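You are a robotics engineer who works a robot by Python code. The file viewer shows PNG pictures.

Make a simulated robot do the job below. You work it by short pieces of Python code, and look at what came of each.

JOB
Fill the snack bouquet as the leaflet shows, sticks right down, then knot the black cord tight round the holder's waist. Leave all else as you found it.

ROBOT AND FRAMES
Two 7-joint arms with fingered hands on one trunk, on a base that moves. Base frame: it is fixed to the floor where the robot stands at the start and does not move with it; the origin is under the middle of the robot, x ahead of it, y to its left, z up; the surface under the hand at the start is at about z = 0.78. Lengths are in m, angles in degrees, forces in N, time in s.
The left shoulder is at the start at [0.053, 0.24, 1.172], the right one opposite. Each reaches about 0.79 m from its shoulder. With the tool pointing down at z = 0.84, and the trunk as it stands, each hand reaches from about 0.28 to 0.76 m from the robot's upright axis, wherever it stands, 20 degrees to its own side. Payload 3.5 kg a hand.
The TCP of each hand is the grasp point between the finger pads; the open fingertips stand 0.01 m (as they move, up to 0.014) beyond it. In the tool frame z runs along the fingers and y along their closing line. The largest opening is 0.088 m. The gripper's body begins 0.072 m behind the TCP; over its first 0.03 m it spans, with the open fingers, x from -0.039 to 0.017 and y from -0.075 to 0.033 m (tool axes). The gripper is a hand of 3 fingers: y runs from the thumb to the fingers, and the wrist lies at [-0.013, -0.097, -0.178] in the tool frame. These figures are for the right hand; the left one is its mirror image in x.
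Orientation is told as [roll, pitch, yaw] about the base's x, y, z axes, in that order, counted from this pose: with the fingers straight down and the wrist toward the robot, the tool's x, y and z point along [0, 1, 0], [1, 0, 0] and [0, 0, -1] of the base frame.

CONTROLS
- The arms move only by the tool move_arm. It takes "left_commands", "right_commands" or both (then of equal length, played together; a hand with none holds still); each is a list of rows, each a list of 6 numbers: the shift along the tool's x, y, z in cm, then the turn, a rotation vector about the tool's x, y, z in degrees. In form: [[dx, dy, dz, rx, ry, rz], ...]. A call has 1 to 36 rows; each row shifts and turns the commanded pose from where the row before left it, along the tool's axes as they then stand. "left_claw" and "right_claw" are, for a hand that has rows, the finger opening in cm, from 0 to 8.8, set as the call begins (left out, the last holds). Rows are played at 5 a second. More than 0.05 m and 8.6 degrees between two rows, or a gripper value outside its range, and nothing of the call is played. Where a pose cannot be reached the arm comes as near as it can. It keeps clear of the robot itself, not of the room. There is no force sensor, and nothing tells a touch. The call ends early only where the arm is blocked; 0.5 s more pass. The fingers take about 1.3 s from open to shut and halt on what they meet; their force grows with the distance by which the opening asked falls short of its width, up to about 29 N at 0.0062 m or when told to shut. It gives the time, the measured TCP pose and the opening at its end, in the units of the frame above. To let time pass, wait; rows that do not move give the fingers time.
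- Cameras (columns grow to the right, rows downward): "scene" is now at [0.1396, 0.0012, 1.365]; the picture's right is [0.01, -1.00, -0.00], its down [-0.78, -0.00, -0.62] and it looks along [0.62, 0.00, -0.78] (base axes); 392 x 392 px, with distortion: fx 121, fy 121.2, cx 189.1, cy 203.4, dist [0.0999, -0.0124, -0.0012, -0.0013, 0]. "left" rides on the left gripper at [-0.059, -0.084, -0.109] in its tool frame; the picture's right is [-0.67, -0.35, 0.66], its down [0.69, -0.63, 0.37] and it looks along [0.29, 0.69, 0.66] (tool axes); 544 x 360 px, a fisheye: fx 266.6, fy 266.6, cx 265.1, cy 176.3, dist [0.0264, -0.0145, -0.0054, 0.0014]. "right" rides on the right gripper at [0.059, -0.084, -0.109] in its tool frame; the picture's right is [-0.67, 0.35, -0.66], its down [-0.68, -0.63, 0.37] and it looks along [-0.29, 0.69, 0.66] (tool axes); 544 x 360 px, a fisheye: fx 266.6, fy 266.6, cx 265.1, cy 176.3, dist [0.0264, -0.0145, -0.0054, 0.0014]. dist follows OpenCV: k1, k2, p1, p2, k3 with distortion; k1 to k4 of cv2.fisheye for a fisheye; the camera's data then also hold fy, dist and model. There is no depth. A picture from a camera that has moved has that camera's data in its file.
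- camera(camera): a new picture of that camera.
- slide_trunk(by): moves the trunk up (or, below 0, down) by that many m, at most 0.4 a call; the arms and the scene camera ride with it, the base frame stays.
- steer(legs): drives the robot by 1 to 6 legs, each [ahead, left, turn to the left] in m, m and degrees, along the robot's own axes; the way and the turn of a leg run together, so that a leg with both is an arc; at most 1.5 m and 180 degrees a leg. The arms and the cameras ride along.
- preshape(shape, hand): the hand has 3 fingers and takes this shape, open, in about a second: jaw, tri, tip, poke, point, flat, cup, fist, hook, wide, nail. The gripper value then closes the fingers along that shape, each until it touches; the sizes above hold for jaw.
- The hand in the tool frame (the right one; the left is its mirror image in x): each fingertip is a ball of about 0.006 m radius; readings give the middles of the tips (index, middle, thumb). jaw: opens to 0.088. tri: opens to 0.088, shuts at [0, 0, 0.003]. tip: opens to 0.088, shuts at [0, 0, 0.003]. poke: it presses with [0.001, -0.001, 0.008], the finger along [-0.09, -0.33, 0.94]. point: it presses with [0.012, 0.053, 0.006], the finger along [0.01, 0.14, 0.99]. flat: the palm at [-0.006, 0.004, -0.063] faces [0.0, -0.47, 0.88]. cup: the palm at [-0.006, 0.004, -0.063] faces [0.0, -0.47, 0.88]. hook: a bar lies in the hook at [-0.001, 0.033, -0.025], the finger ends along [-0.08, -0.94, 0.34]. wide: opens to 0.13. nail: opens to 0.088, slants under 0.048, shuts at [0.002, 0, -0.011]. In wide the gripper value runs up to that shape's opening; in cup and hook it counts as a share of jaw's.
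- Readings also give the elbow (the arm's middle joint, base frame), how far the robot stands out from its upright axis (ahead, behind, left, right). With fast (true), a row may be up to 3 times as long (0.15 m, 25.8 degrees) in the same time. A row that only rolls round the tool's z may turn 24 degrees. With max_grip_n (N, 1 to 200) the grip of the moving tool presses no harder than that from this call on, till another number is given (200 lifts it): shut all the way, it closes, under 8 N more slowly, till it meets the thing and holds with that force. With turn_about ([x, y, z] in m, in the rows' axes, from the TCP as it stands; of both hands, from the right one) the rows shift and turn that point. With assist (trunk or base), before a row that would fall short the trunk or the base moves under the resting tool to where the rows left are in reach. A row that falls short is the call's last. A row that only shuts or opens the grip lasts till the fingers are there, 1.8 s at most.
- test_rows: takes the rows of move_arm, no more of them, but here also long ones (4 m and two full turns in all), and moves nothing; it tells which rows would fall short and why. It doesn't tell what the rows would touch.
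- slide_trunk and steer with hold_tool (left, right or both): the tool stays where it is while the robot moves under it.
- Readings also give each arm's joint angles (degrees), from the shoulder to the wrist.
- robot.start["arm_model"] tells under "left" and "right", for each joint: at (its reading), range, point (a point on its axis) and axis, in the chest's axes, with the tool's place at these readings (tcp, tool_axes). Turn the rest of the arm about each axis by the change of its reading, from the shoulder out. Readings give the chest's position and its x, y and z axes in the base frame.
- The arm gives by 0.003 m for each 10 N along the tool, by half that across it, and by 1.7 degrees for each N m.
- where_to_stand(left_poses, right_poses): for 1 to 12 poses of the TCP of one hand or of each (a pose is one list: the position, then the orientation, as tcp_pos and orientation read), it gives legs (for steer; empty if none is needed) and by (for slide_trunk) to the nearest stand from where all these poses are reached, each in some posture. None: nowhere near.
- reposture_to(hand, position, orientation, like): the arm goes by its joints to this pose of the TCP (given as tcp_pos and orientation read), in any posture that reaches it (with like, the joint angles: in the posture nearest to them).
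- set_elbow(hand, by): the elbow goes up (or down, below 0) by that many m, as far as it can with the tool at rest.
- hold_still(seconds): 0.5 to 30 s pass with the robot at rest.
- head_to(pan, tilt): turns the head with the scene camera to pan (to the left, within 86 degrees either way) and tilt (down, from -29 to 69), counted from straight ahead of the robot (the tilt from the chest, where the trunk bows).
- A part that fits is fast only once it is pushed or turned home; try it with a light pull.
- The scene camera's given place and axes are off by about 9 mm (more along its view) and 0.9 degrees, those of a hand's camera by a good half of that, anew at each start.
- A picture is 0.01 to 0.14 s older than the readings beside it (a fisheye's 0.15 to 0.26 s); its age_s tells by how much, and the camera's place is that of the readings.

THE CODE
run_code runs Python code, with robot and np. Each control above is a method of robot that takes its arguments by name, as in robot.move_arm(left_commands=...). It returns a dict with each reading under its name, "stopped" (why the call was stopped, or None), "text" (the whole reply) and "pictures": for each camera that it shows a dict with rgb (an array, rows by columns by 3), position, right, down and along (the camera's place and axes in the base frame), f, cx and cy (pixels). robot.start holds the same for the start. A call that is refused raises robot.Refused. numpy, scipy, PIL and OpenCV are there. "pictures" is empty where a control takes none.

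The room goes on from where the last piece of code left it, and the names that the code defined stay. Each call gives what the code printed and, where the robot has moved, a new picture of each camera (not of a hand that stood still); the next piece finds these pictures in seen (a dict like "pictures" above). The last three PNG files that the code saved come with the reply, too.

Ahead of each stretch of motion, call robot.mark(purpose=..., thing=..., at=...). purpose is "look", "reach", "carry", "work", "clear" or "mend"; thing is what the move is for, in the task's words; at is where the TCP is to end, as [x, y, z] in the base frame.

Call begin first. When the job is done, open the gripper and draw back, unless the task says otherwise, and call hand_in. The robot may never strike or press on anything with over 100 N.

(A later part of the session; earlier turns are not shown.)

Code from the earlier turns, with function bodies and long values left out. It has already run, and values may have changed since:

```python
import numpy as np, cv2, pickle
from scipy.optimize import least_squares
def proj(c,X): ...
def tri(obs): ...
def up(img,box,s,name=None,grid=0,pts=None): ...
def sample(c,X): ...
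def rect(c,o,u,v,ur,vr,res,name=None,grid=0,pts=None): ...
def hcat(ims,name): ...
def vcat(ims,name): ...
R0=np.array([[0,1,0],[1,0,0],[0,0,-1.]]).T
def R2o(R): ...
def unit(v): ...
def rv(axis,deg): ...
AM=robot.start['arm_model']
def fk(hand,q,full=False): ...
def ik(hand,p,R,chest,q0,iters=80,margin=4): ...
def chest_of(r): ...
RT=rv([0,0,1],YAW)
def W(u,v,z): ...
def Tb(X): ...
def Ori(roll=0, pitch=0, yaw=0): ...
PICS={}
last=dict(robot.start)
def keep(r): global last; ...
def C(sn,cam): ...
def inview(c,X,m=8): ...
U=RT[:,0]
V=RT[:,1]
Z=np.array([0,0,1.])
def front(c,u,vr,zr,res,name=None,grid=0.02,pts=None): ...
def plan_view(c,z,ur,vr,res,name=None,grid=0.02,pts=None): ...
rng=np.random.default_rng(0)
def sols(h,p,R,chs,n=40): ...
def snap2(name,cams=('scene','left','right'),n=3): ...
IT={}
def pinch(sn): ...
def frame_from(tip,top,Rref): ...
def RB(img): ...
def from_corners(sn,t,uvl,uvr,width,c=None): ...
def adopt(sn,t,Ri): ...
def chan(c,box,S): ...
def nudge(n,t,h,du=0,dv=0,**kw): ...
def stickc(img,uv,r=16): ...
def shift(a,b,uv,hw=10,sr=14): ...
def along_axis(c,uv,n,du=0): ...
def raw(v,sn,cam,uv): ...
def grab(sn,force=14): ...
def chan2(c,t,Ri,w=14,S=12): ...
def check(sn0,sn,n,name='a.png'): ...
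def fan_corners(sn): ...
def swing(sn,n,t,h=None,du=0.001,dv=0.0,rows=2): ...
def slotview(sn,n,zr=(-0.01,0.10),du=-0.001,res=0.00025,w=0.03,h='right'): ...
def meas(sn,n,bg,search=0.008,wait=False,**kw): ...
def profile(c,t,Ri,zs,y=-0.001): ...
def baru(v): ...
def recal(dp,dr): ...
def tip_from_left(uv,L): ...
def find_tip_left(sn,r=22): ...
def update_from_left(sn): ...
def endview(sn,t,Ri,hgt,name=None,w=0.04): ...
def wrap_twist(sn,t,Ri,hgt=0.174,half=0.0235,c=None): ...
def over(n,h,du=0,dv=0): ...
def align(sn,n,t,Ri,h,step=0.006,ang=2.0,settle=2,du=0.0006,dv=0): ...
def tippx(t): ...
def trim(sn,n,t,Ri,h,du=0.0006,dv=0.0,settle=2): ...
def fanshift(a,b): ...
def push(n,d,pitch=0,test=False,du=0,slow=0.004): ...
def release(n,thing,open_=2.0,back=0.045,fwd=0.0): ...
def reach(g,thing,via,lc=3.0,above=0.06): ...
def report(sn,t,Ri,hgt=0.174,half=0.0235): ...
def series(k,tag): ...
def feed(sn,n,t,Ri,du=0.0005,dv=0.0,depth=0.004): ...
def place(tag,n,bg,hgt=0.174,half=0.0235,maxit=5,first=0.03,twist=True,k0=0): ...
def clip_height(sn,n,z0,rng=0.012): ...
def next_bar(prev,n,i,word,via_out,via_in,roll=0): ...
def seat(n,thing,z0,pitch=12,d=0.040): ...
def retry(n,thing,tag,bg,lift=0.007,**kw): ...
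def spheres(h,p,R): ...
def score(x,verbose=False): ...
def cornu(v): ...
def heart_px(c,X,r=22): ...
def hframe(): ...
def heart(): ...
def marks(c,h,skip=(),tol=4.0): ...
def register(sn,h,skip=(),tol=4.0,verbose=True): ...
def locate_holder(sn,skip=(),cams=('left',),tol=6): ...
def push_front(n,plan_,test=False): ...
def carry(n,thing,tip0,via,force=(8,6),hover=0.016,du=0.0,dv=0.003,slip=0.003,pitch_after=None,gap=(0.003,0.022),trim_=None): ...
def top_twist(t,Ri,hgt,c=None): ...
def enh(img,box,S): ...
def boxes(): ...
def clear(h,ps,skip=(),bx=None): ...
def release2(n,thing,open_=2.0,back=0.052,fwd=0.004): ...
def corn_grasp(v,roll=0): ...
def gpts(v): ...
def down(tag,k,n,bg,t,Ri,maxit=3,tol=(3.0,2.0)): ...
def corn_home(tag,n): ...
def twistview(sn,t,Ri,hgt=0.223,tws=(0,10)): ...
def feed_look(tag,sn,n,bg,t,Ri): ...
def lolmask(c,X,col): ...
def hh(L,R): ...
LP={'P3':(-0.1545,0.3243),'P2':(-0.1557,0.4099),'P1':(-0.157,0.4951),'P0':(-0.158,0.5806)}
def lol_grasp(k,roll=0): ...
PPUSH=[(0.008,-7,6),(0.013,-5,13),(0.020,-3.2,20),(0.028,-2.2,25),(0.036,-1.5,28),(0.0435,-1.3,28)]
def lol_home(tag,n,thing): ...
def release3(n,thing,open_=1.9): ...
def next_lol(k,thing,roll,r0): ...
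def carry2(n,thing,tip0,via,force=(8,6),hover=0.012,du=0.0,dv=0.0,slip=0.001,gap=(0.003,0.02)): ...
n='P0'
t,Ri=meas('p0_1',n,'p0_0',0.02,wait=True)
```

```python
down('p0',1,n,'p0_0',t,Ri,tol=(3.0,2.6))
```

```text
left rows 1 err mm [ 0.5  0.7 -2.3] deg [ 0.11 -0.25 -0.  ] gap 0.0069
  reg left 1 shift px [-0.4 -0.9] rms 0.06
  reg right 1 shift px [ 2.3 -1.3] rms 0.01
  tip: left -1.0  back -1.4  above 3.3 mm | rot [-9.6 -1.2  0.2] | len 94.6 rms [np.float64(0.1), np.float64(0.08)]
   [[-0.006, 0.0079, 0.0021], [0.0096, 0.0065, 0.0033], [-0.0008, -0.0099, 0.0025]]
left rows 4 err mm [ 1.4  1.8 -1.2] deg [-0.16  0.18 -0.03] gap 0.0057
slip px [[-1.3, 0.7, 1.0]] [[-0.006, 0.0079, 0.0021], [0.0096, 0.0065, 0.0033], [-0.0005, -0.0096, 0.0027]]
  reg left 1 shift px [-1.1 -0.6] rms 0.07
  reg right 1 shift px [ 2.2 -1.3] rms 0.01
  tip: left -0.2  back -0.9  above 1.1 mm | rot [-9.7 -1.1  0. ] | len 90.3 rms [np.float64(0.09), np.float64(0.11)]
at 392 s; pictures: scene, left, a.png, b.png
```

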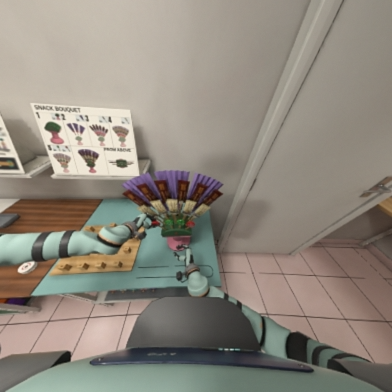

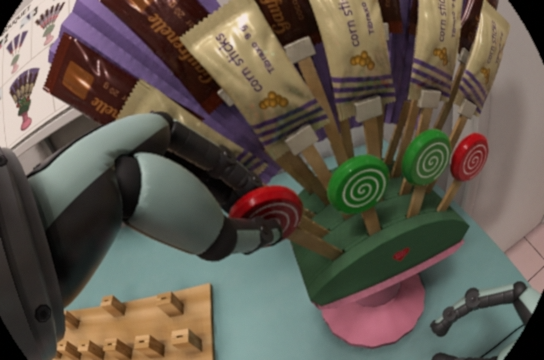

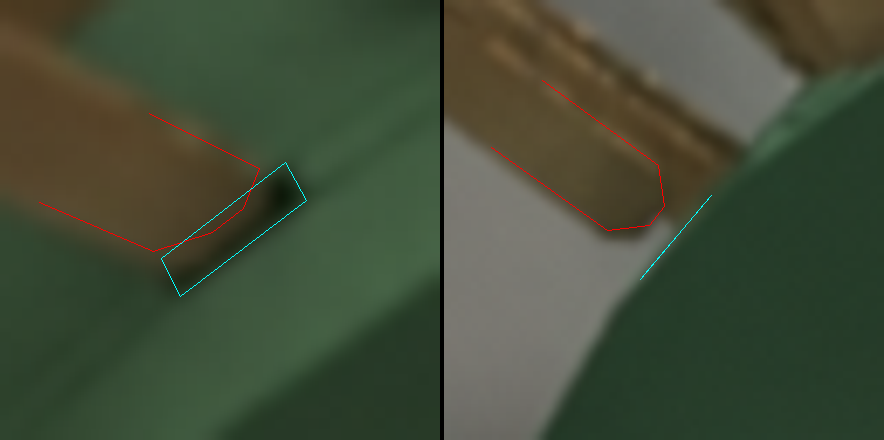

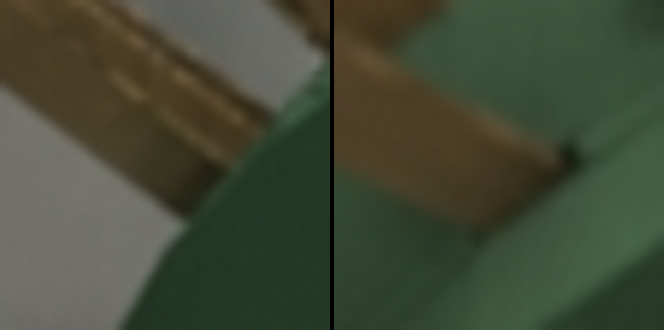

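```python
PPUSH[-1]=(0.0432,-1.3,28)
lol_home('p0',n,'red lollipop')
```

```text
TEST 6 every row is in reach
left fingertips at the last pose, as now bent (base frame): [[0.607, -0.207, 1.023], [0.605, -0.195, 1.015], [0.592, -0.209, 1.012]]
left rows 6 err mm [-0.5  2.  -0.4] deg [ 0.02 -0.07 -0.27] gap 0.0068
[[-0.0049, 0.0113, 0.0044], [0.0095, 0.0099, 0.004], [-0.0005, -0.0096, 0.0027]] pinch above slot 0.05396805626134491
at 394 s; pictures: scene, left, a.png
```

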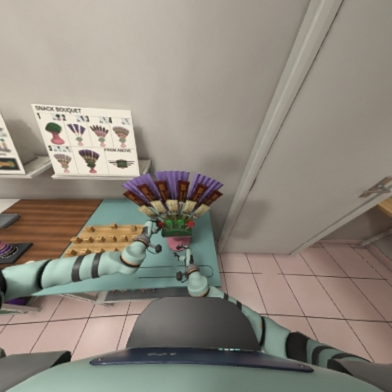

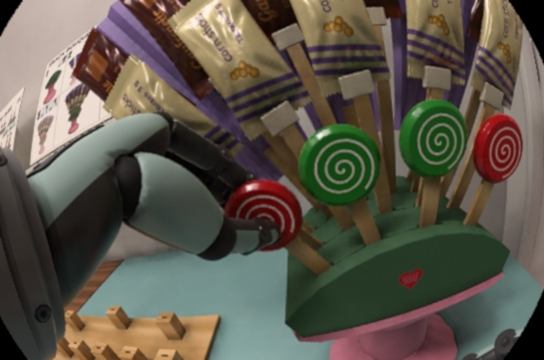

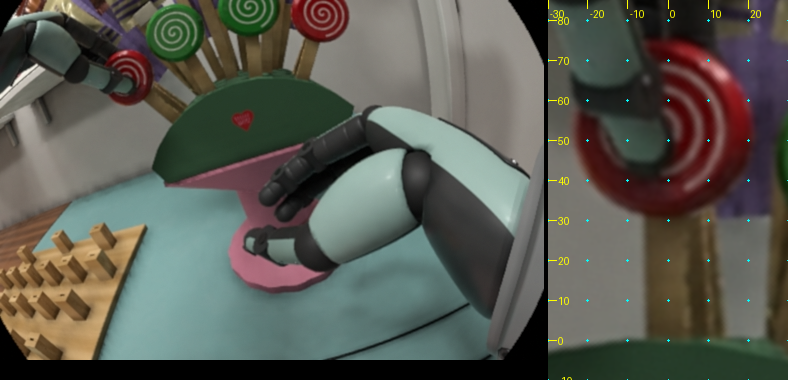

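```python
release3(n,'red lollipop'); keep(robot.hold_still(seconds=0.5)); s=snap2('k0',('scene','left','right'),n=3)
ims=[front(register(s_,h,verbose=False),0.0,(-0.10,0.12),(0.77,0.96),0.0005,grid=0.01) for s_,h in(('p3_dn','left'),('k0','right'),('p2_dn','left'))]
hcat(ims,'a.png'); print([Tb(C(s_,h)['position']).round(3) for s_,h in(('p3_dn','left'),('k0','right'),('p2_dn','left'))])
print([k for k in PICS][:40])
```

```text
left rows 5 err mm [-0.9  0.7 -2.4] deg [ 0.02 -0.07 -0.27] gap 0.0189
[array([-0.17 , -0.141,  1.021]), array([-0.244, -0.012,  1.009]), array([-0.172, -0.086,  1.064])]
['s0', 's1', 's2', 's3', 's4', 's5', 's6', 's7', 's8', 's9', 's10', 's11', 's12', 's13', 's14_1', 's14_2', 's14_3', 's14_4', 's14_5', 's14_6', 'm0', 'm1', 'm2', 'm3', 'm4', 'm5', 'm6', 'm7', 'm8', 'm9', 'm10', 'm11', 'm12', 'm13', 'm14', 'l0', 'l1', 'l2', 'l3', 'l4']
at 396 s; pictures: scene, left, a.png
```

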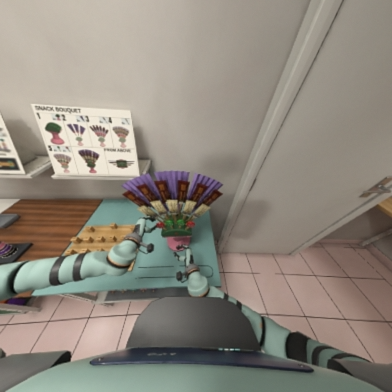

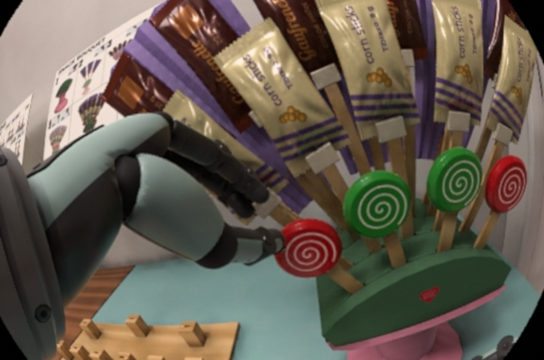

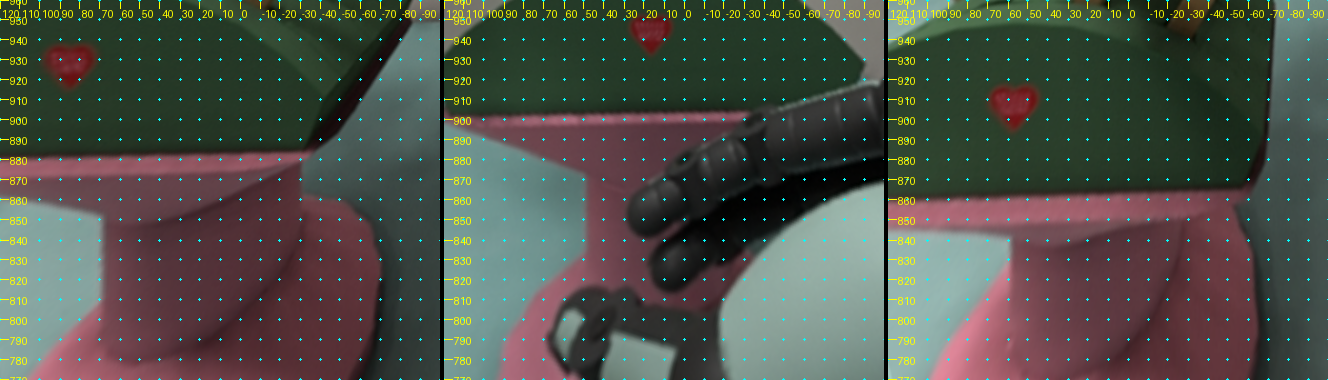

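```python
AXP=W(0.0,0.012,0.85); cand=[]
for s_ in PICS:
    for h in('left','right'):
        if h not in PICS[s_]: continue
        c=C(s_,h); d=c['position']-AXP; el=np.degrees(np.arctan2(d[2],np.hypot(d[0],d[1])))
        if inview(c,W(0,0.012,0.80),25) and inview(c,W(0,0.012,0.92),15):
            f=sample(c,np.array([[W(0,0.012+x,z) for x in np.linspace(-0.05,0.05,11)] for z in np.linspace(0.79,0.88,10)])).astype(float)
            pk=((f[...,0]>1.25*f[...,1])&(f[...,2]>f[...,1])).mean()
            cand.append((round(el),round(np.linalg.norm(d),2),round(pk,2),s_,h,Tb(c['position']).round(2).tolist()))
cand.sort(key=lambda a:-a[2]/a[1]*np.cos(np.radians(a[0])))
for x in cand[:25]: print(x)
def prof(s_,h,res=0.0005):
    c=C(s_,h); d=AXP-c['position']; d[2]=0; d=unit(d); r=np.cross(d,Z); c=dict(c); c['rgb']=np.clip(c['rgb']*1.4,0,255).astype(np.uint8)
    return rect(c,W(0,0.012,0),r,Z,(-0.11,0.11),(0.96,0.72),res,grid=0.02)
hcat([prof(x[3],x[4]) for x in (cand[0],cand[3],cand[8])],'a.png')
```

```text
(37, np.float64(0.29), np.float64(0.98), 'p3_dn', 'left', [-0.17, -0.14, 1.02])
(47, np.float64(0.29), np.float64(0.78), 'p2_dn', 'left', [-0.17, -0.09, 1.06])
(43, np.float64(0.34), np.float64(0.67), 'p3_in', 'left', [-0.16, -0.18, 1.09])
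(44, np.float64(0.35), np.float64(0.66), 'p3_2', 'left', [-0.16, -0.19, 1.09])
(44, np.float64(0.35), np.float64(0.65), 'p3_1', 'left', [-0.16, -0.19, 1.1])
(54, np.float64(0.3), np.float64(0.66), 'p1_dn', 'left', [-0.17, -0.02, 1.09])
(53, np.float64(0.35), np.float64(0.64), 'b1_1', 'right', [-0.19, -0.06, 1.13])
(53, np.float64(0.35), np.float64(0.63), 'b4_6', 'right', [-0.19, -0.06, 1.13])
(53, np.float64(0.35), np.float64(0.63), 'b4_8', 'right', [-0.19, -0.06, 1.13])
(53, np.float64(0.35), np.float64(0.63), 'b3_0', 'right', [-0.19, -0.06, 1.13])
(53, np.float64(0.35), np.float64(0.63), 'b1_0', 'right', [-0.19, -0.06, 1.13])
(53, np.float64(0.35), np.float64(0.63), 'b1_2', 'right', [-0.19, -0.06, 1.13])
(53, np.float64(0.35), np.float64(0.62), 'b4_7', 'right', [-0.19, -0.06, 1.13])
(53, np.float64(0.35), np.float64(0.62), 'b4_9', 'right', [-0.19, -0.06, 1.13])
(53, np.float64(0.35), np.float64(0.62), 'b4_10', 'right', [-0.19, -0.06, 1.13])
(53, np.float64(0.35), np.float64(0.62), 'b4_11', 'right', [-0.2, -0.06, 1.13])
(53, np.float64(0.35), np.float64(0.62), 'b2_0', 'right', [-0.19, -0.06, 1.13])
(53, np.float64(0.35), np.float64(0.62), 'b1_11', 'right', [-0.2, -0.06, 1.13])
(53, np.float64(0.35), np.float64(0.62), 'b0_0', 'right', [-0.19, -0.06, 1.13])
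(53, np.float64(0.35), np.float64(0.62), 'b0_2', 'right', [-0.19, -0.06, 1.13])
(53, np.float64(0.35), np.float64(0.61), 'b5_6', 'right', [-0.19, -0.06, 1.13])
(53, np.float64(0.35), np.float64(0.61), 'b5_7', 'right', [-0.19, -0.06, 1.13])
(53, np.float64(0.35), np.float64(0.61), 'b5_8', 'right', [-0.2, -0.06, 1.13])
(53, np.float64(0.35), np.float64(0.61), 'b4_0', 'right', [-0.19, -0.06, 1.13])
(53, np.float64(0.35), np.float64(0.61), 'b3_down', 'right', [-0.2, -0.06, 1.13])
at 396 s; pictures: a.png
```

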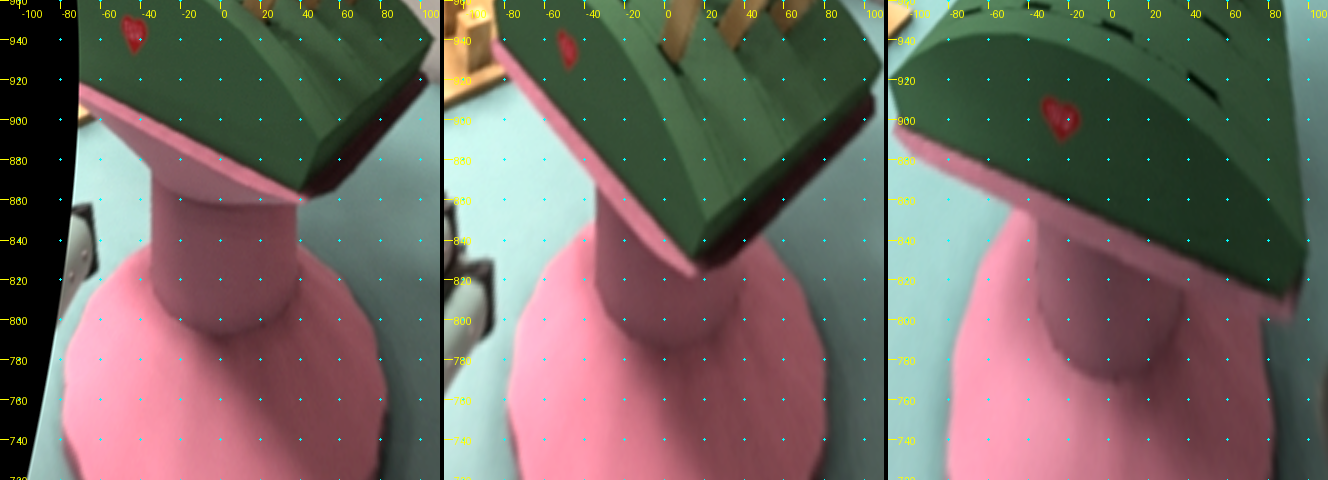

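```python
cand=[]
for s_ in PICS:
    for h in('left','right'):
        if h not in PICS[s_]: continue
        c=C(s_,h)
        for nm,X in(('ends',W(-0.18,0.2,0.781)),('bend',W(-0.18,-0.2,0.781)),('mid',W(-0.18,0.0,0.781))):
            if inview(c,X,25):
                f=sample(c,np.array([[X+U*a+V*b for a in np.linspace(-0.04,0.04,9)] for b in np.linspace(-0.04,0.04,9)])).astype(float)
                tl=((f[...,1]>1.15*f[...,0])&(f[...,2]>1.15*f[...,0])&(f[...,1]>70)).mean(); d=c['position']-X
                cand.append((nm,round(float(np.linalg.norm(d)**2/d[2]),2),round(float(tl),2),s_,h))
for nm in('ends','bend','mid'): print(sorted([x for x in cand if x[0]==nm and x[2]>0.7])[:8])
vcat([plan_view(C('s0','scene'),0.781,(-0.28,-0.05),(-0.28,0.30),0.0006),plan_view(C('k0','scene'),0.781,(-0.28,-0.05),(-0.28,0.30),0.0006)],'a.png')
for h in('left','right'): print(h,AM[h]['range'],np.array(AM[h]['point']).round(3).tolist(),AM[h]['tcp'])
print(last['chest position'],last['chest axes'],[ (k,last[k]) for k in last if 'stand' in k or 'base' in k or 'trunk' in k or 'head' in k])
```

```text
[('ends', 0.24, 0.83, 'p3_0', 'left'), ('ends', 0.62, 0.99, 's0', 'right'), ('ends', 0.63, 0.85, 's0', 'left'), ('ends', 0.67, 1.0, 's1', 'left'), ('ends', 0.76, 1.0, 's1', 'right')]
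[]
[('mid', 0.71, 1.0, 's2', 'right'), ('mid', 0.71, 1.0, 's3', 'right'), ('mid', 0.89, 1.0, 's1', 'right')]
left [[-66.0, 170.0], [-23.0, 147.0], [-147.0, 147.0], [2.0, 144.0], [-164.0, 164.0], [-164.0, 164.0], [-172.0, 172.0]] [[0.037, 0.172, 0.001], [0.046, 0.239, 0.003], [0.085, 0.282, -0.066], [0.203, 0.378, -0.215], [0.251, 0.339, -0.143], [0.295, 0.246, 0.022], [0.333, 0.246, -0.018]] [0.4121, 0.233, -0.1431]
right [[-66.0, 170.0], [-23.0, 147.0], [-147.0, 147.0], [2.0, 144.0], [-164.0, 164.0], [-164.0, 164.0], [-172.0, 172.0]] [[0.037, -0.174, 0.001], [0.052, -0.231, 0.033], [0.102, -0.272, 0.096], [0.23, -0.341, 0.251], [0.254, -0.252, 0.276], [0.266, -0.058, 0.282], [0.304, -0.058, 0.242]] [0.3821, -0.0447, 0.1168]
[0.1583, -0.4122, 1.3286] [[0.9944, 0.1054, -0.0092], [-0.1054, 0.9944, -0.001], [0.0091, 0.002, 1.0]] [('trunk travel left (down, up)', [-0.402, 0.052]), ('robot x, y, heading', [0.186, -0.4071, 6.0]), ('stands out', [0.448, 0.233, 0.552, 0.342]), ('head pan, tilt', [0.4, 45.0])]
at 396 s; pictures: a.png
```

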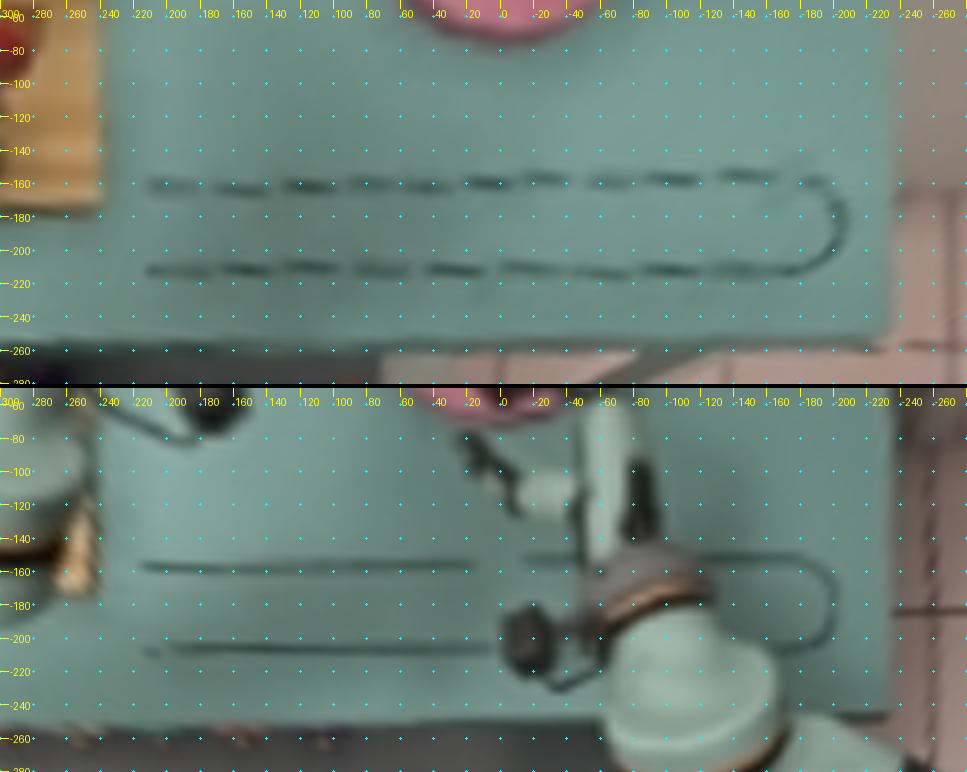

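```python
c=C('p3_0','left'); print(Tb(c['position']))
a_=plan_view(c,0.7815,(-0.24,-0.12),(0.12,0.26),0.00025,grid=0.01)
c2=C('c2_0','left'); 
b_=plan_view(C('s0','right'),0.7815,(-0.24,-0.12),(0.12,0.26),0.00025,grid=0.01)
hcat([a_,b_],'a.png')
up(c['rgb'],(430,40,544,230),5,'b.png',grid=10)
for s_ in ('s0','s1','s2','s4','s6','s8','m0','l0','b5_0','c4_0'):
    if s_ in PICS:
        r=PICS[s_]['read']; print(s_,r['chest position'],np.round(r['chest axes'][0],3),r['trunk travel left (down, up)'],r['robot x, y, heading'])
```

```text
[-0.2487  0.2589  0.98  ]
s0 [0.0069, 0.0001, 1.1736] [ 0.994 -0.    -0.114] [-0.25, 0.205] [-0.0012, 0.0023, 0.1]
s1 [-0.0252, -0.0, 1.3268] [ 1.     0.    -0.011] [-0.4, 0.055] [-0.0012, 0.0023, 0.1]
s2 [0.1529, -0.3552, 1.3268] [ 0.994  0.105 -0.011] [-0.4, 0.054] [0.1785, -0.3531, 6.0]
s4 [0.153, -0.3531, 1.3256] [ 0.994  0.106 -0.01 ] [-0.4, 0.054] [0.1784, -0.353, 6.0]
s6 [0.1529, -0.3532, 1.3256] [ 0.994  0.106 -0.01 ] [-0.4, 0.054] [0.1784, -0.353, 6.0]
s8 [0.1544, -0.3555, 1.328] [ 0.994  0.106 -0.011] [-0.4, 0.054] [0.1784, -0.353, 6.0]
m0 [0.1531, -0.3532, 1.3275] [ 0.994  0.106 -0.01 ] [-0.4, 0.054] [0.1785, -0.353, 6.0]
l0 [0.1536, -0.3541, 1.3254] [ 0.994  0.106 -0.011] [-0.4, 0.054] [0.1784, -0.353, 6.0]
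b5_0 [0.1529, -0.354, 1.3268] [ 0.994  0.106 -0.01 ] [-0.4, 0.054] [0.1784, -0.353, 6.0]
c4_0 [0.1592, -0.4121, 1.3269] [ 0.994  0.105 -0.01 ] [-0.401, 0.054] [0.186, -0.4071, 6.0]
at 396 s; pictures: a.png, b.png
```

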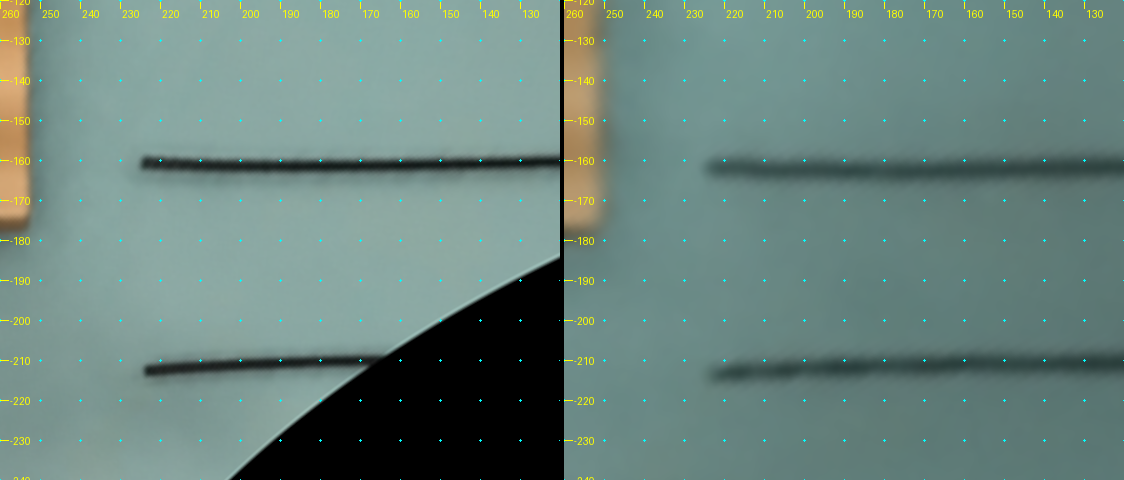

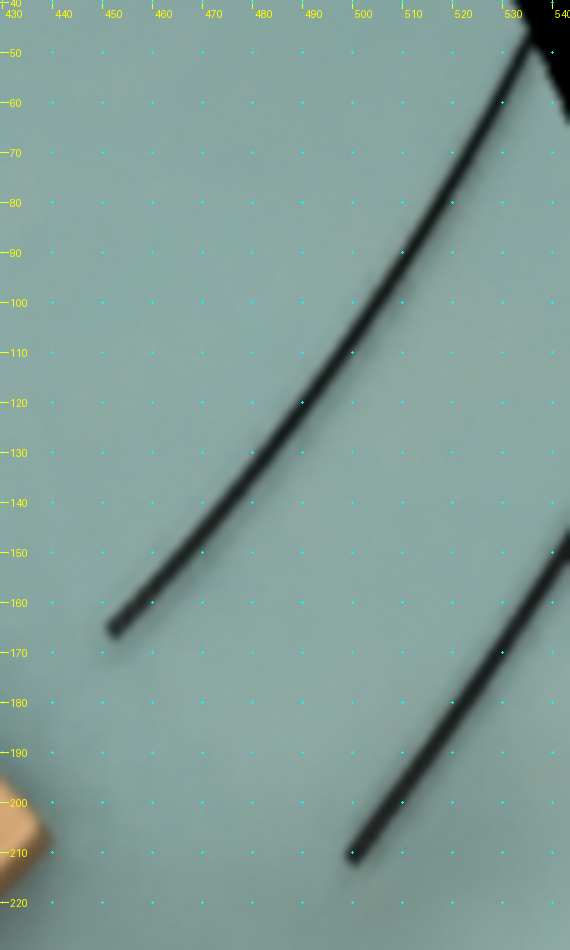

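```python
c=C('p0_0','scene') if 'scene' in PICS['p0_0'] else C('k0','scene')
a_=front(C('k0','scene'),0.03,(-0.33,0.35),(0.76,1.32),0.001,grid=0.05)
b_=front(C('k0','right'),0.03,(-0.33,0.35),(0.76,1.32),0.001,grid=0.05)
hcat([a_,b_],'a.png')
def endpt(c,X,d):
    # end of a dark line near X, running along d (unit, toward the end)
    nrm=np.cross(Z,d); aa=np.arange(-0.03,0.015,0.0003); bb=np.arange(-0.008,0.008,0.0003)
    f=sample(c,X+aa[None,:,None]*d+bb[:,None,None]*nrm).astype(float).mean(2); bg=np.median(f); dk=np.clip(1-f/bg-0.1,0,None)
    pr=dk.sum(0); lv=np.median(pr[:50]); i=np.argmax(pr[50:]<lv/2)+50; w=dk[:,max(0,i-40):i-5].sum(1)**2; b=(w*bb).sum()/w.sum()
    return proj(c,X+aa[i]*d+b*nrm)
for nm,X in(('A',W(-0.161,0.2245,0.7815)),('B',W(-0.2125,0.2237,0.7815))):
    obs=[(C(*k),endpt(C(*k),X,V)) for k in(('p3_0','left'),('s0','right'),('s0','left'),('s1','left'),('s1','right'),('p2_0','left')) if inview(C(*k),X,10)]
    Y,e_=tri(obs); print(nm,Tb(Y),e_,[Tb(o[0]['position']).round(2).tolist() for o in obs])
vcat([plan_view(C('s2','right'),0.78,(-0.05,0.35),(-0.3,0.3),0.001,grid=0.05),plan_view(C('b3_0','left'),0.78,(-0.05,0.35),(-0.3,0.3),0.001,grid=0.05)],'b.png')
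```

```text
A [-0.1621  0.2241  0.7828] [array([ 1.2, -0.5]), array([-0.3, -0.3]), array([-0.2,  0.1]), array([0.1, 0.2]), array([-0.1, -0.1]), array([ 0.3, -0.8])] [[-0.25, 0.26, 0.98], [-0.3, 0.33, 1.34], [-0.29, 0.5, 1.09], [-0.29, 0.5, 1.23], [-0.3, 0.33, 1.49], [-0.25, 0.35, 0.98]]
B [-0.213   0.2226  0.7826] [array([ 2. , -1.1]), array([-0.4, -0.3]), array([-0.2, -0.1]), array([ 0.1, -0. ]), array([-0.1, -0.2])] [[-0.25, 0.26, 0.98], [-0.3, 0.33, 1.34], [-0.29, 0.5, 1.09], [-0.29, 0.5, 1.23], [-0.3, 0.33, 1.49]]
at 396 s; pictures: a.png, b.png
```

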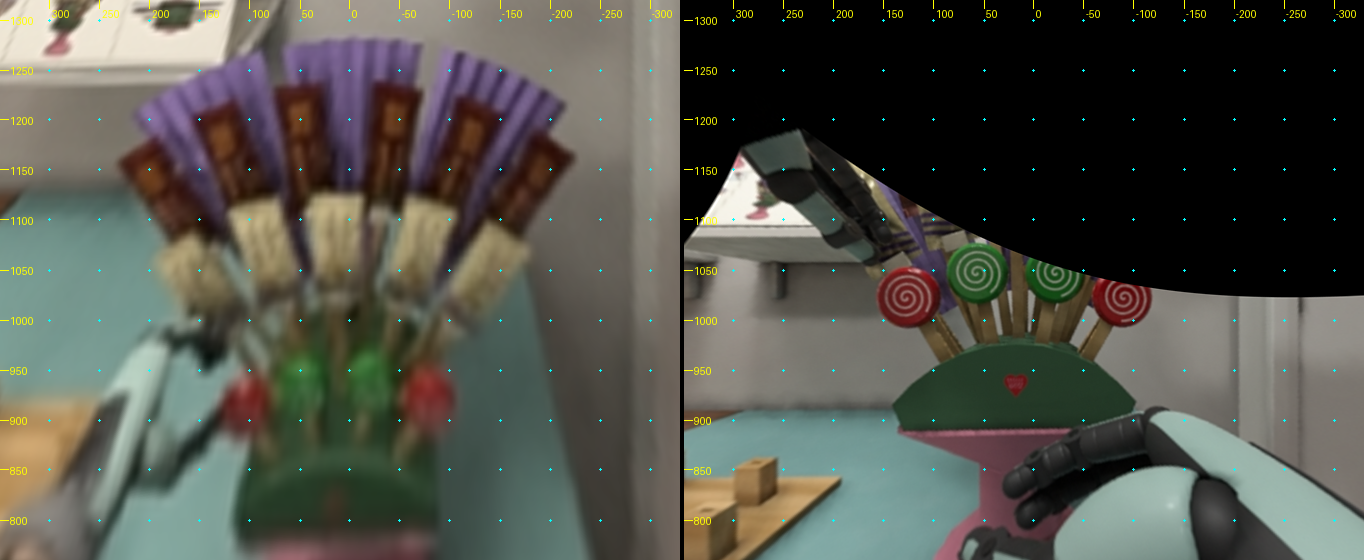

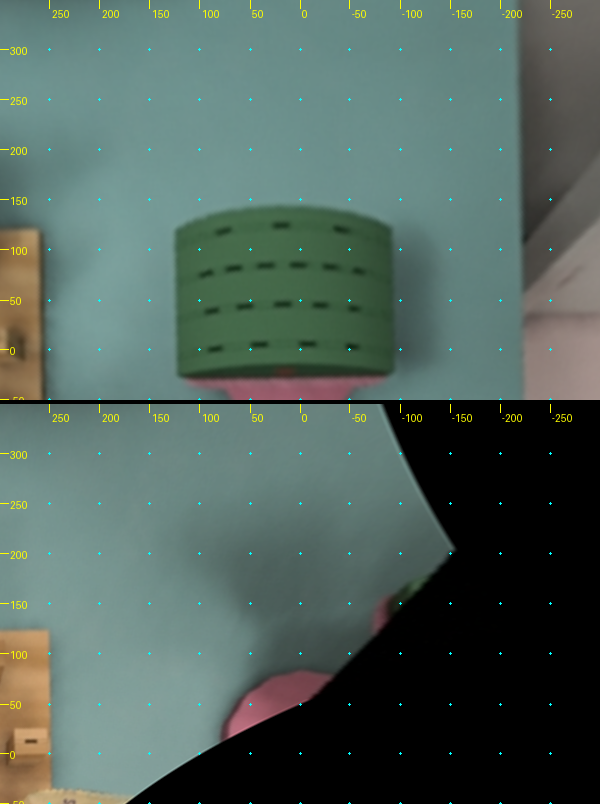

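```python
src='''
from scipy.optimize import minimize
ZT=0.781; HV=0.012
def TB(X): return (np.asarray(X)-W(0,0,0))@RT
def sd_poly(P2,poly):
    poly=np.array(poly); a=poly; b=np.roll(poly,-1,0); ab=b-a
    tt=np.clip(((P2[:,None]-a)*ab).sum(2)/(ab*ab).sum(1),0,1); d=np.linalg.norm(P2[:,None]-a-tt[...,None]*ab,axis=2).min(1)
    y=P2[:,1:2]; cr=((a[:,1]>y)!=(b[:,1]>y))&(P2[:,0:1]<a[:,0]+(y-a[:,1])*ab[:,0]/(ab[:,1]+1e-12))
    return np.where(cr.sum(1)%2==1,-d,d)
def extr(d,w): return np.minimum(np.maximum(d,w),0)+np.hypot(np.maximum(d,0),np.maximum(w,0))
def sd_box(X,lo,hi):
    q=np.abs(X-(np.array(lo)+hi)/2)-(np.array(hi)-lo)/2; return np.linalg.norm(np.maximum(q,0),axis=1)+np.minimum(q.max(1),0)
def env(X,parts=False):
    """X in table coordinates"""
    u,v,z=X.T; av=np.abs(v-HV); r=np.hypot(u,v-HV); o={}
    o['table']=sd_box(X,(-0.26,-0.228,0.70),(0.5,1.5,ZT))
    o['foot']=sd_poly(np.stack([r,z],1),[(-0.1,0.77),(0.079,0.77),(0.079,0.789),(0.036,0.829),(0.036,0.883),(0.0565,0.918),(-0.1,0.918)])
    o['tray']=extr(sd_poly(np.stack([av,z],1),[(-0.1,0.883),(0.036,0.883),(0.083,0.918),(0.089,0.94),(0.06,0.98),(-0.1,0.99)]),np.abs(u)-np.clip(0.036+(z-0.883)*0.6,0.036,0.058))
    o['lolly']=extr(sd_poly(np.stack([av,z],1),[(-0.1,0.95),(0.06,0.96),(0.098,1.01),(0.095,1.04),(0.04,1.063),(-0.1,1.063)]),np.abs(u)-0.05)
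    o['snacks']=extr(sd_poly(np.stack([av,z],1),[(-0.1,0.95),(0.06,0.96),(0.118,1.03),(0.152,1.068),(0.215,1.165),(0.215,1.22),(0.08,1.29),(-0.1,1.29)]),np.abs(u-0.015)-0.038)
    o['wall']=0.31-u
    o['rack']=np.minimum(sd_box(X,(-0.183,0.248,0.7),(0.125,0.66,0.795)),sd_box(X,(-0.172,0.28,0.7),(0.10,0.63,0.83)))
    o['ledge']=sd_box(X,(0.19,0.18,1.05),(0.4,1.0,1.5))
    return o if parts else np.min(list(o.values()),0)
SP2=np.array([[0.062,-0.092,-0.117,0.033],[0.03,-0.1,-0.14,0.025],[-0.013,-0.097,-0.178,0.05],[-0.012,-0.06,-0.13,0.04],[-0.01,-0.02,-0.09,0.035],[-0.003,0.02,-0.066,0.024],[-0.002,0.026,-0.032,0.018],[0,-0.035,-0.06,0.025],[0,-0.025,-0.025,0.012]])
def body(h,q,ch,tips=0.012):
    """spheres of arm and hand (table coordinates)"""
    P_,Rt,pts,axs=fk(h,q,True); cp,cR=ch; p=cp+cR@P_; R=cR@Rt; pts=pts@cR.T+cp
    s=np.vstack([SP2,[[0.005,tips,0.002,0.007],[-0.009,tips,0.003,0.007],[0,-tips,0.002,0.007]]])
    if h=='left': s[:,0]*=-1
    X=[p+s[:,:3]@R.T]; r=[s[:,3]]
    f=np.linspace(0,1,7)[:-1,None]; X.append(pts[3]+(pts[5]-pts[3])*f); r.append(np.linspace(0.062,0.045,6))
    f=np.array([0.4,0.6,0.8])[:,None]; X.append(pts[1]+(pts[3]-pts[1])*f); r.append([0.06]*3)
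    return TB(np.vstack(X)),np.concatenate(r),TB(p),RT.T@R
def chest_for(ub,vb,h,head=-0.4):
    x=0.008-0.22*h; bow=6.5-39*h; Rz=RT@rv([0,0,1],head)
    return W(ub,vb,1.1736+h)+Rz[:,0]*x,Rz@rv([0,1,0],bow)
def margin(h,q): rg=np.array(AM[h]['range']); return np.minimum(q-rg[:,0],rg[:,1]-q)
'''
open('lib11.py','w').write(src); exec(src)
print(chest_of(last)[0],chest_for(-0.48,-0.069,0.153)[0])
def reach_opt(h,ch,tilt,zt,nst=10,clr=0.015,yh=15,u=None):
    sg=1 if h=='right' else -1; rg=np.array(AM[h]['range']); best=[]
    def f(q):
        X,r,p,R=body(h,q,ch); d=env(X)-r; d[9:12]+=0.02
        return np.r_[0.25*(0.3-sg*p[1]),20*np.minimum(d-clr,0),20*(p[2]-zt),5*min(0,p[0]-0.10),np.radians(max(0,np.degrees(np.arccos(-R[2,2]))-tilt))*3,3*max(0,abs(R[2,1])-np.sin(np.radians(yh))),0.02*np.minimum(margin(h,q)-12,0),0.02*min(0,q[3]-22)]
    for i in range(nst):
        q0,e_,_=ik(h,W(0.1,HV-sg*0.14,0.86),Ori(sg*rng.uniform(0,50),rng.uniform(0,30),sg*rng.uniform(0,70)),ch,rg[:,0]+(rg[:,1]-rg[:,0])*rng.uniform(0.2,0.8,7),40)
        s=least_squares(f,q0,x_scale=10,max_nfev=40); best.append((s.cost,s.x))
    c_,q=min(best,key=lambda a:a[0]); X,r,p,R=body(h,q,ch)
    print(h,'tilt',tilt,'tcp',p.round(3),'z',R[:,2].round(2),'y',R[:,1].round(2),'x',R[:,0].round(2),'clr',(env(X)-r)[np.r_[0:9,12:21]].min().round(3),'wrist',X[2].round(2),'elbow',X[12].round(2),'q',q.round(0)); return q
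import time; t0=time.time()
for hgt in (0,-0.1):
    ch=chest_for(-0.47,0.0,hgt); print('trunk',hgt)
    for tilt,zt in((15,0.787),(35,0.787),(90,0.85)): reach_opt('right',ch,tilt,zt,nst=4)
print(time.time()-t0)
```

```text
[ 0.1583 -0.4122  1.3286] [ 0.1602 -0.4098  1.3266]
trunk 0
right tilt 15 tcp [ 0.1   -0.063  0.787] z [ 0.19  0.07 -0.98] y [0.62 0.76 0.17] x [-0.76  0.64 -0.1 ] clr 0.015 wrist [ 0.02 -0.16  0.95] elbow [-0.14 -0.35  1.09] q [  71.   40.  -90.   79. -139.   21. -153.]
right tilt 35 tcp [ 0.1   -0.052  0.787] z [ 0.12  0.12 -0.98] y [0.56 0.81 0.17] x [-0.82  0.57 -0.03] clr 0.015 wrist [ 0.03 -0.16  0.95] elbow [-0.11 -0.31  1.14] q [  86.   34. -115.   73. -105.   -1. -157.]
right tilt 90 tcp [ 0.1   -0.007  0.85 ] z [-0.21  0.28 -0.94] y [0.13 0.96 0.26] x [-0.97  0.07  0.24] clr 0.015 wrist [ 0.14 -0.15  0.99] elbow [-0.13 -0.23  1.07] q [ 71.  16. -54.  29. -85.  82.  83.]
trunk -0.1
right tilt 15 tcp [ 0.1   -0.01   0.787] z [-0.12  0.17 -0.98] y [0.12 0.98 0.15] x [-0.98  0.1   0.14] clr 0.015 wrist [ 0.12 -0.14  0.94] elbow [-0.16 -0.15  0.9 ] q [  63.  -11.   27.   61.   71. -128.  -24.]
right tilt 35 tcp [ 0.17  -0.006  0.788] z [-0.29  0.32 -0.9 ] y [0.55 0.83 0.12] x [-0.78  0.46  0.42] clr 0.015 wrist [ 0.18 -0.15  0.93] elbow [-0.1  -0.16  1.  ] q [ 90.  -3. 102.  22.  -5. -93. -37.]
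right tilt 90 tcp [ 0.1   -0.016  0.85 ] z [ 0.04  1.   -0.05] y [ 0.96 -0.05 -0.26] x [0.26 0.04 0.96] clr 0.015 wrist [-0.   -0.19  0.87] elbow [-0.24 -0.35  0.83] q [ 35.  27. -27.  95.  75. -33.  78.]
8.786814451217651
at 396 s; pictures: none, as the robot has not moved
```

```python
def reach_opt(h,ch,tilt,zt,u,nst=8,clr=0.02,yh=15,tmin=0,pr=True):
    sg=1 if h=='right' else -1; rg=np.array(AM[h]['range']); best=[]
    def f(q):
        X,r,p,R=body(h,q,ch); d=env(X)-r; d[9:12]+=0.025; tl=np.degrees(np.arccos(-R[2,2]))
        return np.r_[0.5*(0.3-sg*p[1]),15*np.minimum(d-clr,0),10*(p[2]-zt),5*(p[0]-u),np.radians(max(0,tl-tilt)+max(0,tmin-tl))*3,3*max(0,abs(R[2,1])-np.sin(np.radians(yh))),0.02*np.minimum(margin(h,q)-12,0),0.02*min(0,q[3]-22)]
    for i in range(nst):
        Rg=Ori(0,0,sg*rng.uniform(10,70))@rv([0,0,1],0); Rg=rv(Rg[:,1],0)@Rg; Rg=RT@rv([0,0,1],sg*rng.uniform(0,60))@rv([1,0,0],sg*rng.uniform(tmin,tilt))@R0
        q0,e_,_=ik(h,W(u,HV-sg*0.10,max(zt,0.82)),Rg,ch,np.array([60,20,-50,70,0,-30,60])*[1,1,1,1,1,1,1]+rng.uniform(-1,1,7)*[30,20,60,30,120,90,120],40)
        s=least_squares(f,q0,x_scale=10,max_nfev=80); best.append((s.cost,s.x))
    c_,q=min(best,key=lambda a:a[0]); X,r,p,R=body(h,q,ch)
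    if pr: print(h,'tilt',tilt,'tcp',p.round(3),'z',R[:,2].round(2),'y',R[:,1].round(2),'clr',(env(X)-r)[np.r_[0:9,12:21]].min().round(3),'wrist',X[2].round(2),'elbow',X[12].round(2),'q',q.round(0))
    return q
t0=time.time()
for hgt in (-0.05,-0.15):
    ch=chest_for(-0.47,0.012,hgt); print('trunk',hgt)
    for u in(0.11,0.17):
        for tilt,zt,tmin in((20,0.787,0),(50,0.87,0),(90,0.85,60)): reach_opt('right',ch,tilt,zt,u,nst=5,tmin=tmin)
print(time.time()-t0)
```

```text
trunk -0.05
right tilt 20 tcp [0.11  0.014 0.79 ] z [ 0.07  0.16 -0.98] y [-0.22  0.97  0.14] clr 0.019 wrist [ 0.13 -0.1   0.95] elbow [-0.11 -0.24  1.02] q [ 74.  21. -63.  43. -86.  73.  73.]
right tilt 50 tcp [ 0.109 -0.003  0.87 ] z [-0.43  0.63 -0.64] y [0.67 0.71 0.25] clr 0.019 wrist [ 0.13 -0.19  0.95] elbow [-0.14 -0.29  0.98] q [ 63.  26. -41.  50. 140. -73. -10.]
right tilt 90 tcp [0.113 0.084 0.851] z [-0.54  0.84 -0.11] y [ 0.83  0.5  -0.26] clr 0.019 wrist [ 0.13 -0.12  0.88] elbow [-0.12 -0.2   1.  ] q [ 72.  11. -65.  22. -42.  70. 152.]
right tilt 20 tcp [0.169 0.017 0.791] z [ 0.16  0.15 -0.98] y [0.15 0.97 0.17] clr 0.018 wrist [ 0.14 -0.11  0.95] elbow [-0.12 -0.22  1.01] q [ 73.  17. -54.  37. 118. -58. -57.]
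right tilt 50 tcp [0.171 0.051 0.87 ] z [-0.33  0.69 -0.64] y [0.9  0.44 0.01] clr 0.02 wrist [ 0.15 -0.12  0.97] elbow [-0.12 -0.23  1.01] q [ 71.  16. -39.  38. 117. -59.  12.]
right tilt 90 tcp [0.169 0.093 0.85 ] z [-0.14  0.99  0.  ] y [ 0.96  0.14 -0.23] clr 0.02 wrist [ 0.1  -0.1   0.86] elbow [-0.15 -0.21  0.95] q [ 61.  10. -42.  35. 152. -39.   5.]
trunk -0.15
right tilt 20 tcp [0.111 0.027 0.791] z [ 0.09  0.16 -0.98] y [-0.32  0.94  0.12] clr 0.019 wrist [ 0.14 -0.09  0.96] elbow [-0.08 -0.28  0.99] q [ 90.  33. -75.  62. 146. -70. -58.]
right tilt 50 tcp [0.111 0.01  0.87 ] z [-0.53  0.55 -0.64] y [0.56 0.8  0.23] clr 0.019 wrist [ 0.16 -0.17  0.95] elbow [-0.09 -0.3   0.94] q [ 77.  34. -47.  59. 150. -78.   1.]
right tilt 90 tcp [0.11  0.142 0.85 ] z [-0.62  0.79 -0.05] y [ 0.79  0.61 -0.06] clr 0.02 wrist [ 0.14 -0.06  0.85] elbow [-0.1  -0.2   0.89] q [ 74.  12. -45.  41. -59.  65. 160.]
right tilt 20 tcp [0.17  0.035 0.79 ] z [-0.28  0.2  -0.94] y [0.46 0.89 0.05] clr 0.019 wrist [ 0.19 -0.09  0.95] elbow [-0.08 -0.21  0.96] q [ 87.  18. -51.  34. 125. -79. -13.]
right tilt 50 tcp [0.17 0.1  0.87] z [-0.38  0.62 -0.69] y [0.7  0.68 0.22] clr 0.02 wrist [ 0.18 -0.08  0.96] elbow [-0.07 -0.22  0.98] q [ 90.  22. -63.  40. 152. -60.  -6.]
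right tilt 90 tcp [0.17  0.151 0.85 ] z [-0.21  0.98  0.  ] y [ 0.97  0.21 -0.14] clr 0.02 wrist [ 0.11 -0.04  0.85] elbow [-0.12 -0.21  0.86] q [ 67.  13. -40.  55. 126. -30.  29.]
40.99449443817139
at 396 s; pictures: none, as the robot has not moved
```

```python
def P6(T): return [float(x) for x in np.r_[T[0],R2o(T[1])]]
def TZ(z,y): 
    z=unit(z); y=unit(np.array(y,float)-z*(np.array(y,float)@z)); return RT@np.stack([np.cross(y,z),y,z],1)
pickA=(W(-0.162,0.195,0.789),Ori(0,0,15))
giv=(W(0.16,0.012,0.885),TZ((0.25,0.9,-0.35),(1,-0.25,0)))
rec=(W(0.16,0.012,0.85),TZ((0.25,-0.95,-0.1),(1,0.25,0)))
for a in (dict(right_poses=[P6(pickA)]),dict(right_poses=[P6(giv)],left_poses=[P6(rec)]),dict(right_poses=[P6(pickA),P6(giv)],left_poses=[P6(rec),P6(rec)])):
    r=robot.where_to_stand(**a); print(r['text'])
for hgt in(0,-0.05,-0.1):
  for vb in (0.012,0.05):
    ch=chest_for(-0.475,vb,hgt); print('trunk',hgt,'vb',vb)
    for h,T in(('right',pickA),('right',giv),('left',rec)):
        out=[]
        for m,q,el in sols(h,*T,ch,n=14):
            X,r,p,R=body(h,q,ch); d=(env(X)-r)[np.r_[0:9,12:21]]; out.append((round(min(m,30)+d.min()*1000),round(m),d.min().round(3),q.round(0).tolist(),X[12].round(2).tolist()))
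        out.sort(key=lambda a:-a[0]); print('   ',h,out[:1])
```

```text
legs: [[0.0, 0.15, 0.0]]
by: -0.1
legs: []
by: -0.3
legs: [[0.0, 0.075, 0.0]]
by: -0.3
trunk 0 vb 0.012
    right [(35, 14, np.float64(0.021), [46.0, -9.0, -75.0, 86.0, 35.0, -111.0, 111.0], [-0.25, -0.13, 0.94])]
    right [(-9, 48, np.float64(-0.039), [48.0, 25.0, -47.0, 72.0, 21.0, -16.0, 111.0], [-0.2, -0.3, 0.98])]
    left [(-4, 48, np.float64(-0.034), [67.0, 27.0, -99.0, 56.0, 91.0, 42.0, 63.0], [-0.15, 0.3, 1.04])]
trunk 0 vb 0.05
    right [(29, 8, np.float64(0.021), [104.0, -8.0, -116.0, 95.0, -156.0, 79.0, -69.0], [-0.15, -0.02, 1.17])]
    right [(-9, 51, np.float64(-0.039), [44.0, 28.0, -43.0, 74.0, 38.0, -15.0, 93.0], [-0.21, -0.29, 0.97])]
    left [(-4, 44, np.float64(-0.034), [60.0, 21.0, -82.0, 52.0, 83.0, 32.0, 60.0], [-0.16, 0.32, 1.01])]
trunk -0.05 vb 0.012
    right [(35, 14, np.float64(0.021), [111.0, -9.0, -107.0, 94.0, -150.0, 83.0, -77.0], [-0.15, -0.05, 1.14])]
    right [(-9, 53, np.float64(-0.039), [51.0, 31.0, -47.0, 84.0, 24.0, -26.0, 119.0], [-0.19, -0.33, 0.94])]
    left [(-4, 46, np.float64(-0.034), [42.0, 23.0, -39.0, 72.0, 46.0, -1.0, 79.0], [-0.21, 0.32, 0.9])]
trunk -0.05 vb 0.05
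    right [(33, 12, np.float64(0.021), [42.0, -5.0, -69.0, 103.0, 128.0, 128.0, -160.0], [-0.26, -0.11, 0.87])]
    right [(-9, 48, np.float64(-0.039), [41.0, 25.0, -28.0, 85.0, 46.0, -32.0, 84.0], [-0.22, -0.28, 0.9])]
    left [(-4, 39, np.float64(-0.034), [44.0, 17.0, -39.0, 69.0, -10.0, -2.0, 133.0], [-0.21, 0.33, 0.89])]
trunk -0.1 vb 0.012
    right [(34, 13, np.float64(0.021), [139.0, -10.0, -111.0, 100.0, 87.0, -64.0, 154.0], [-0.19, -0.01, 1.19])]
    right [(-9, 52, np.float64(-0.039), [51.0, 30.0, -38.0, 92.0, 34.0, -38.0, 112.0], [-0.18, -0.33, 0.88])]
    left [(-7, 29, np.float64(-0.037), [35.0, 6.0, -10.0, 84.0, -135.0, 30.0, -141.0], [-0.25, 0.26, 0.81])]
trunk -0.1 vb 0.05
    right [(45, 24, np.float64(0.021), [72.0, 1.0, -78.0, 109.0, 74.0, -137.0, 144.0], [-0.14, -0.1, 0.92])]
    right [(-9, 42, np.float64(-0.039), [57.0, 44.0, -51.0, 95.0, 27.0, -29.0, 130.0], [-0.17, -0.34, 0.94])]
    left [(-16, 19, np.float64(-0.034), [64.0, 35.0, -70.0, 82.0, -39.0, -27.0, -153.0], [-0.14, 0.39, 0.93])]
at 396 s; pictures: scene
```

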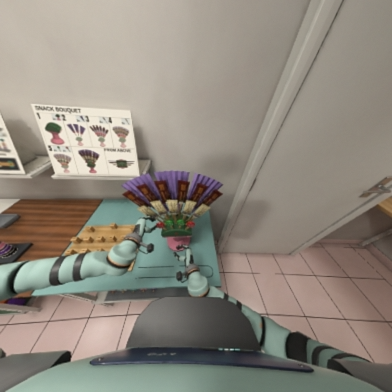

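```python
a_=plan_view(C('k0','scene'),0.781,(0.0,0.55),(-0.35,0.45),0.0015,grid=0.05)
b_=plan_view(C('k0','right'),0.781,(0.0,0.55),(-0.35,0.45),0.0015,grid=0.05)
c_=plan_view(C('p3_dn','left'),0.781,(0.0,0.55),(-0.35,0.45),0.0015,grid=0.05)
d_=plan_view(C('p3_0','left'),0.781,(0.0,0.55),(-0.35,0.45),0.0015,grid=0.05)
vcat([hcat([a_,b_],None),hcat([c_,d_],None)],'a.png')
```

```text
at 396 s; pictures: a.png
```

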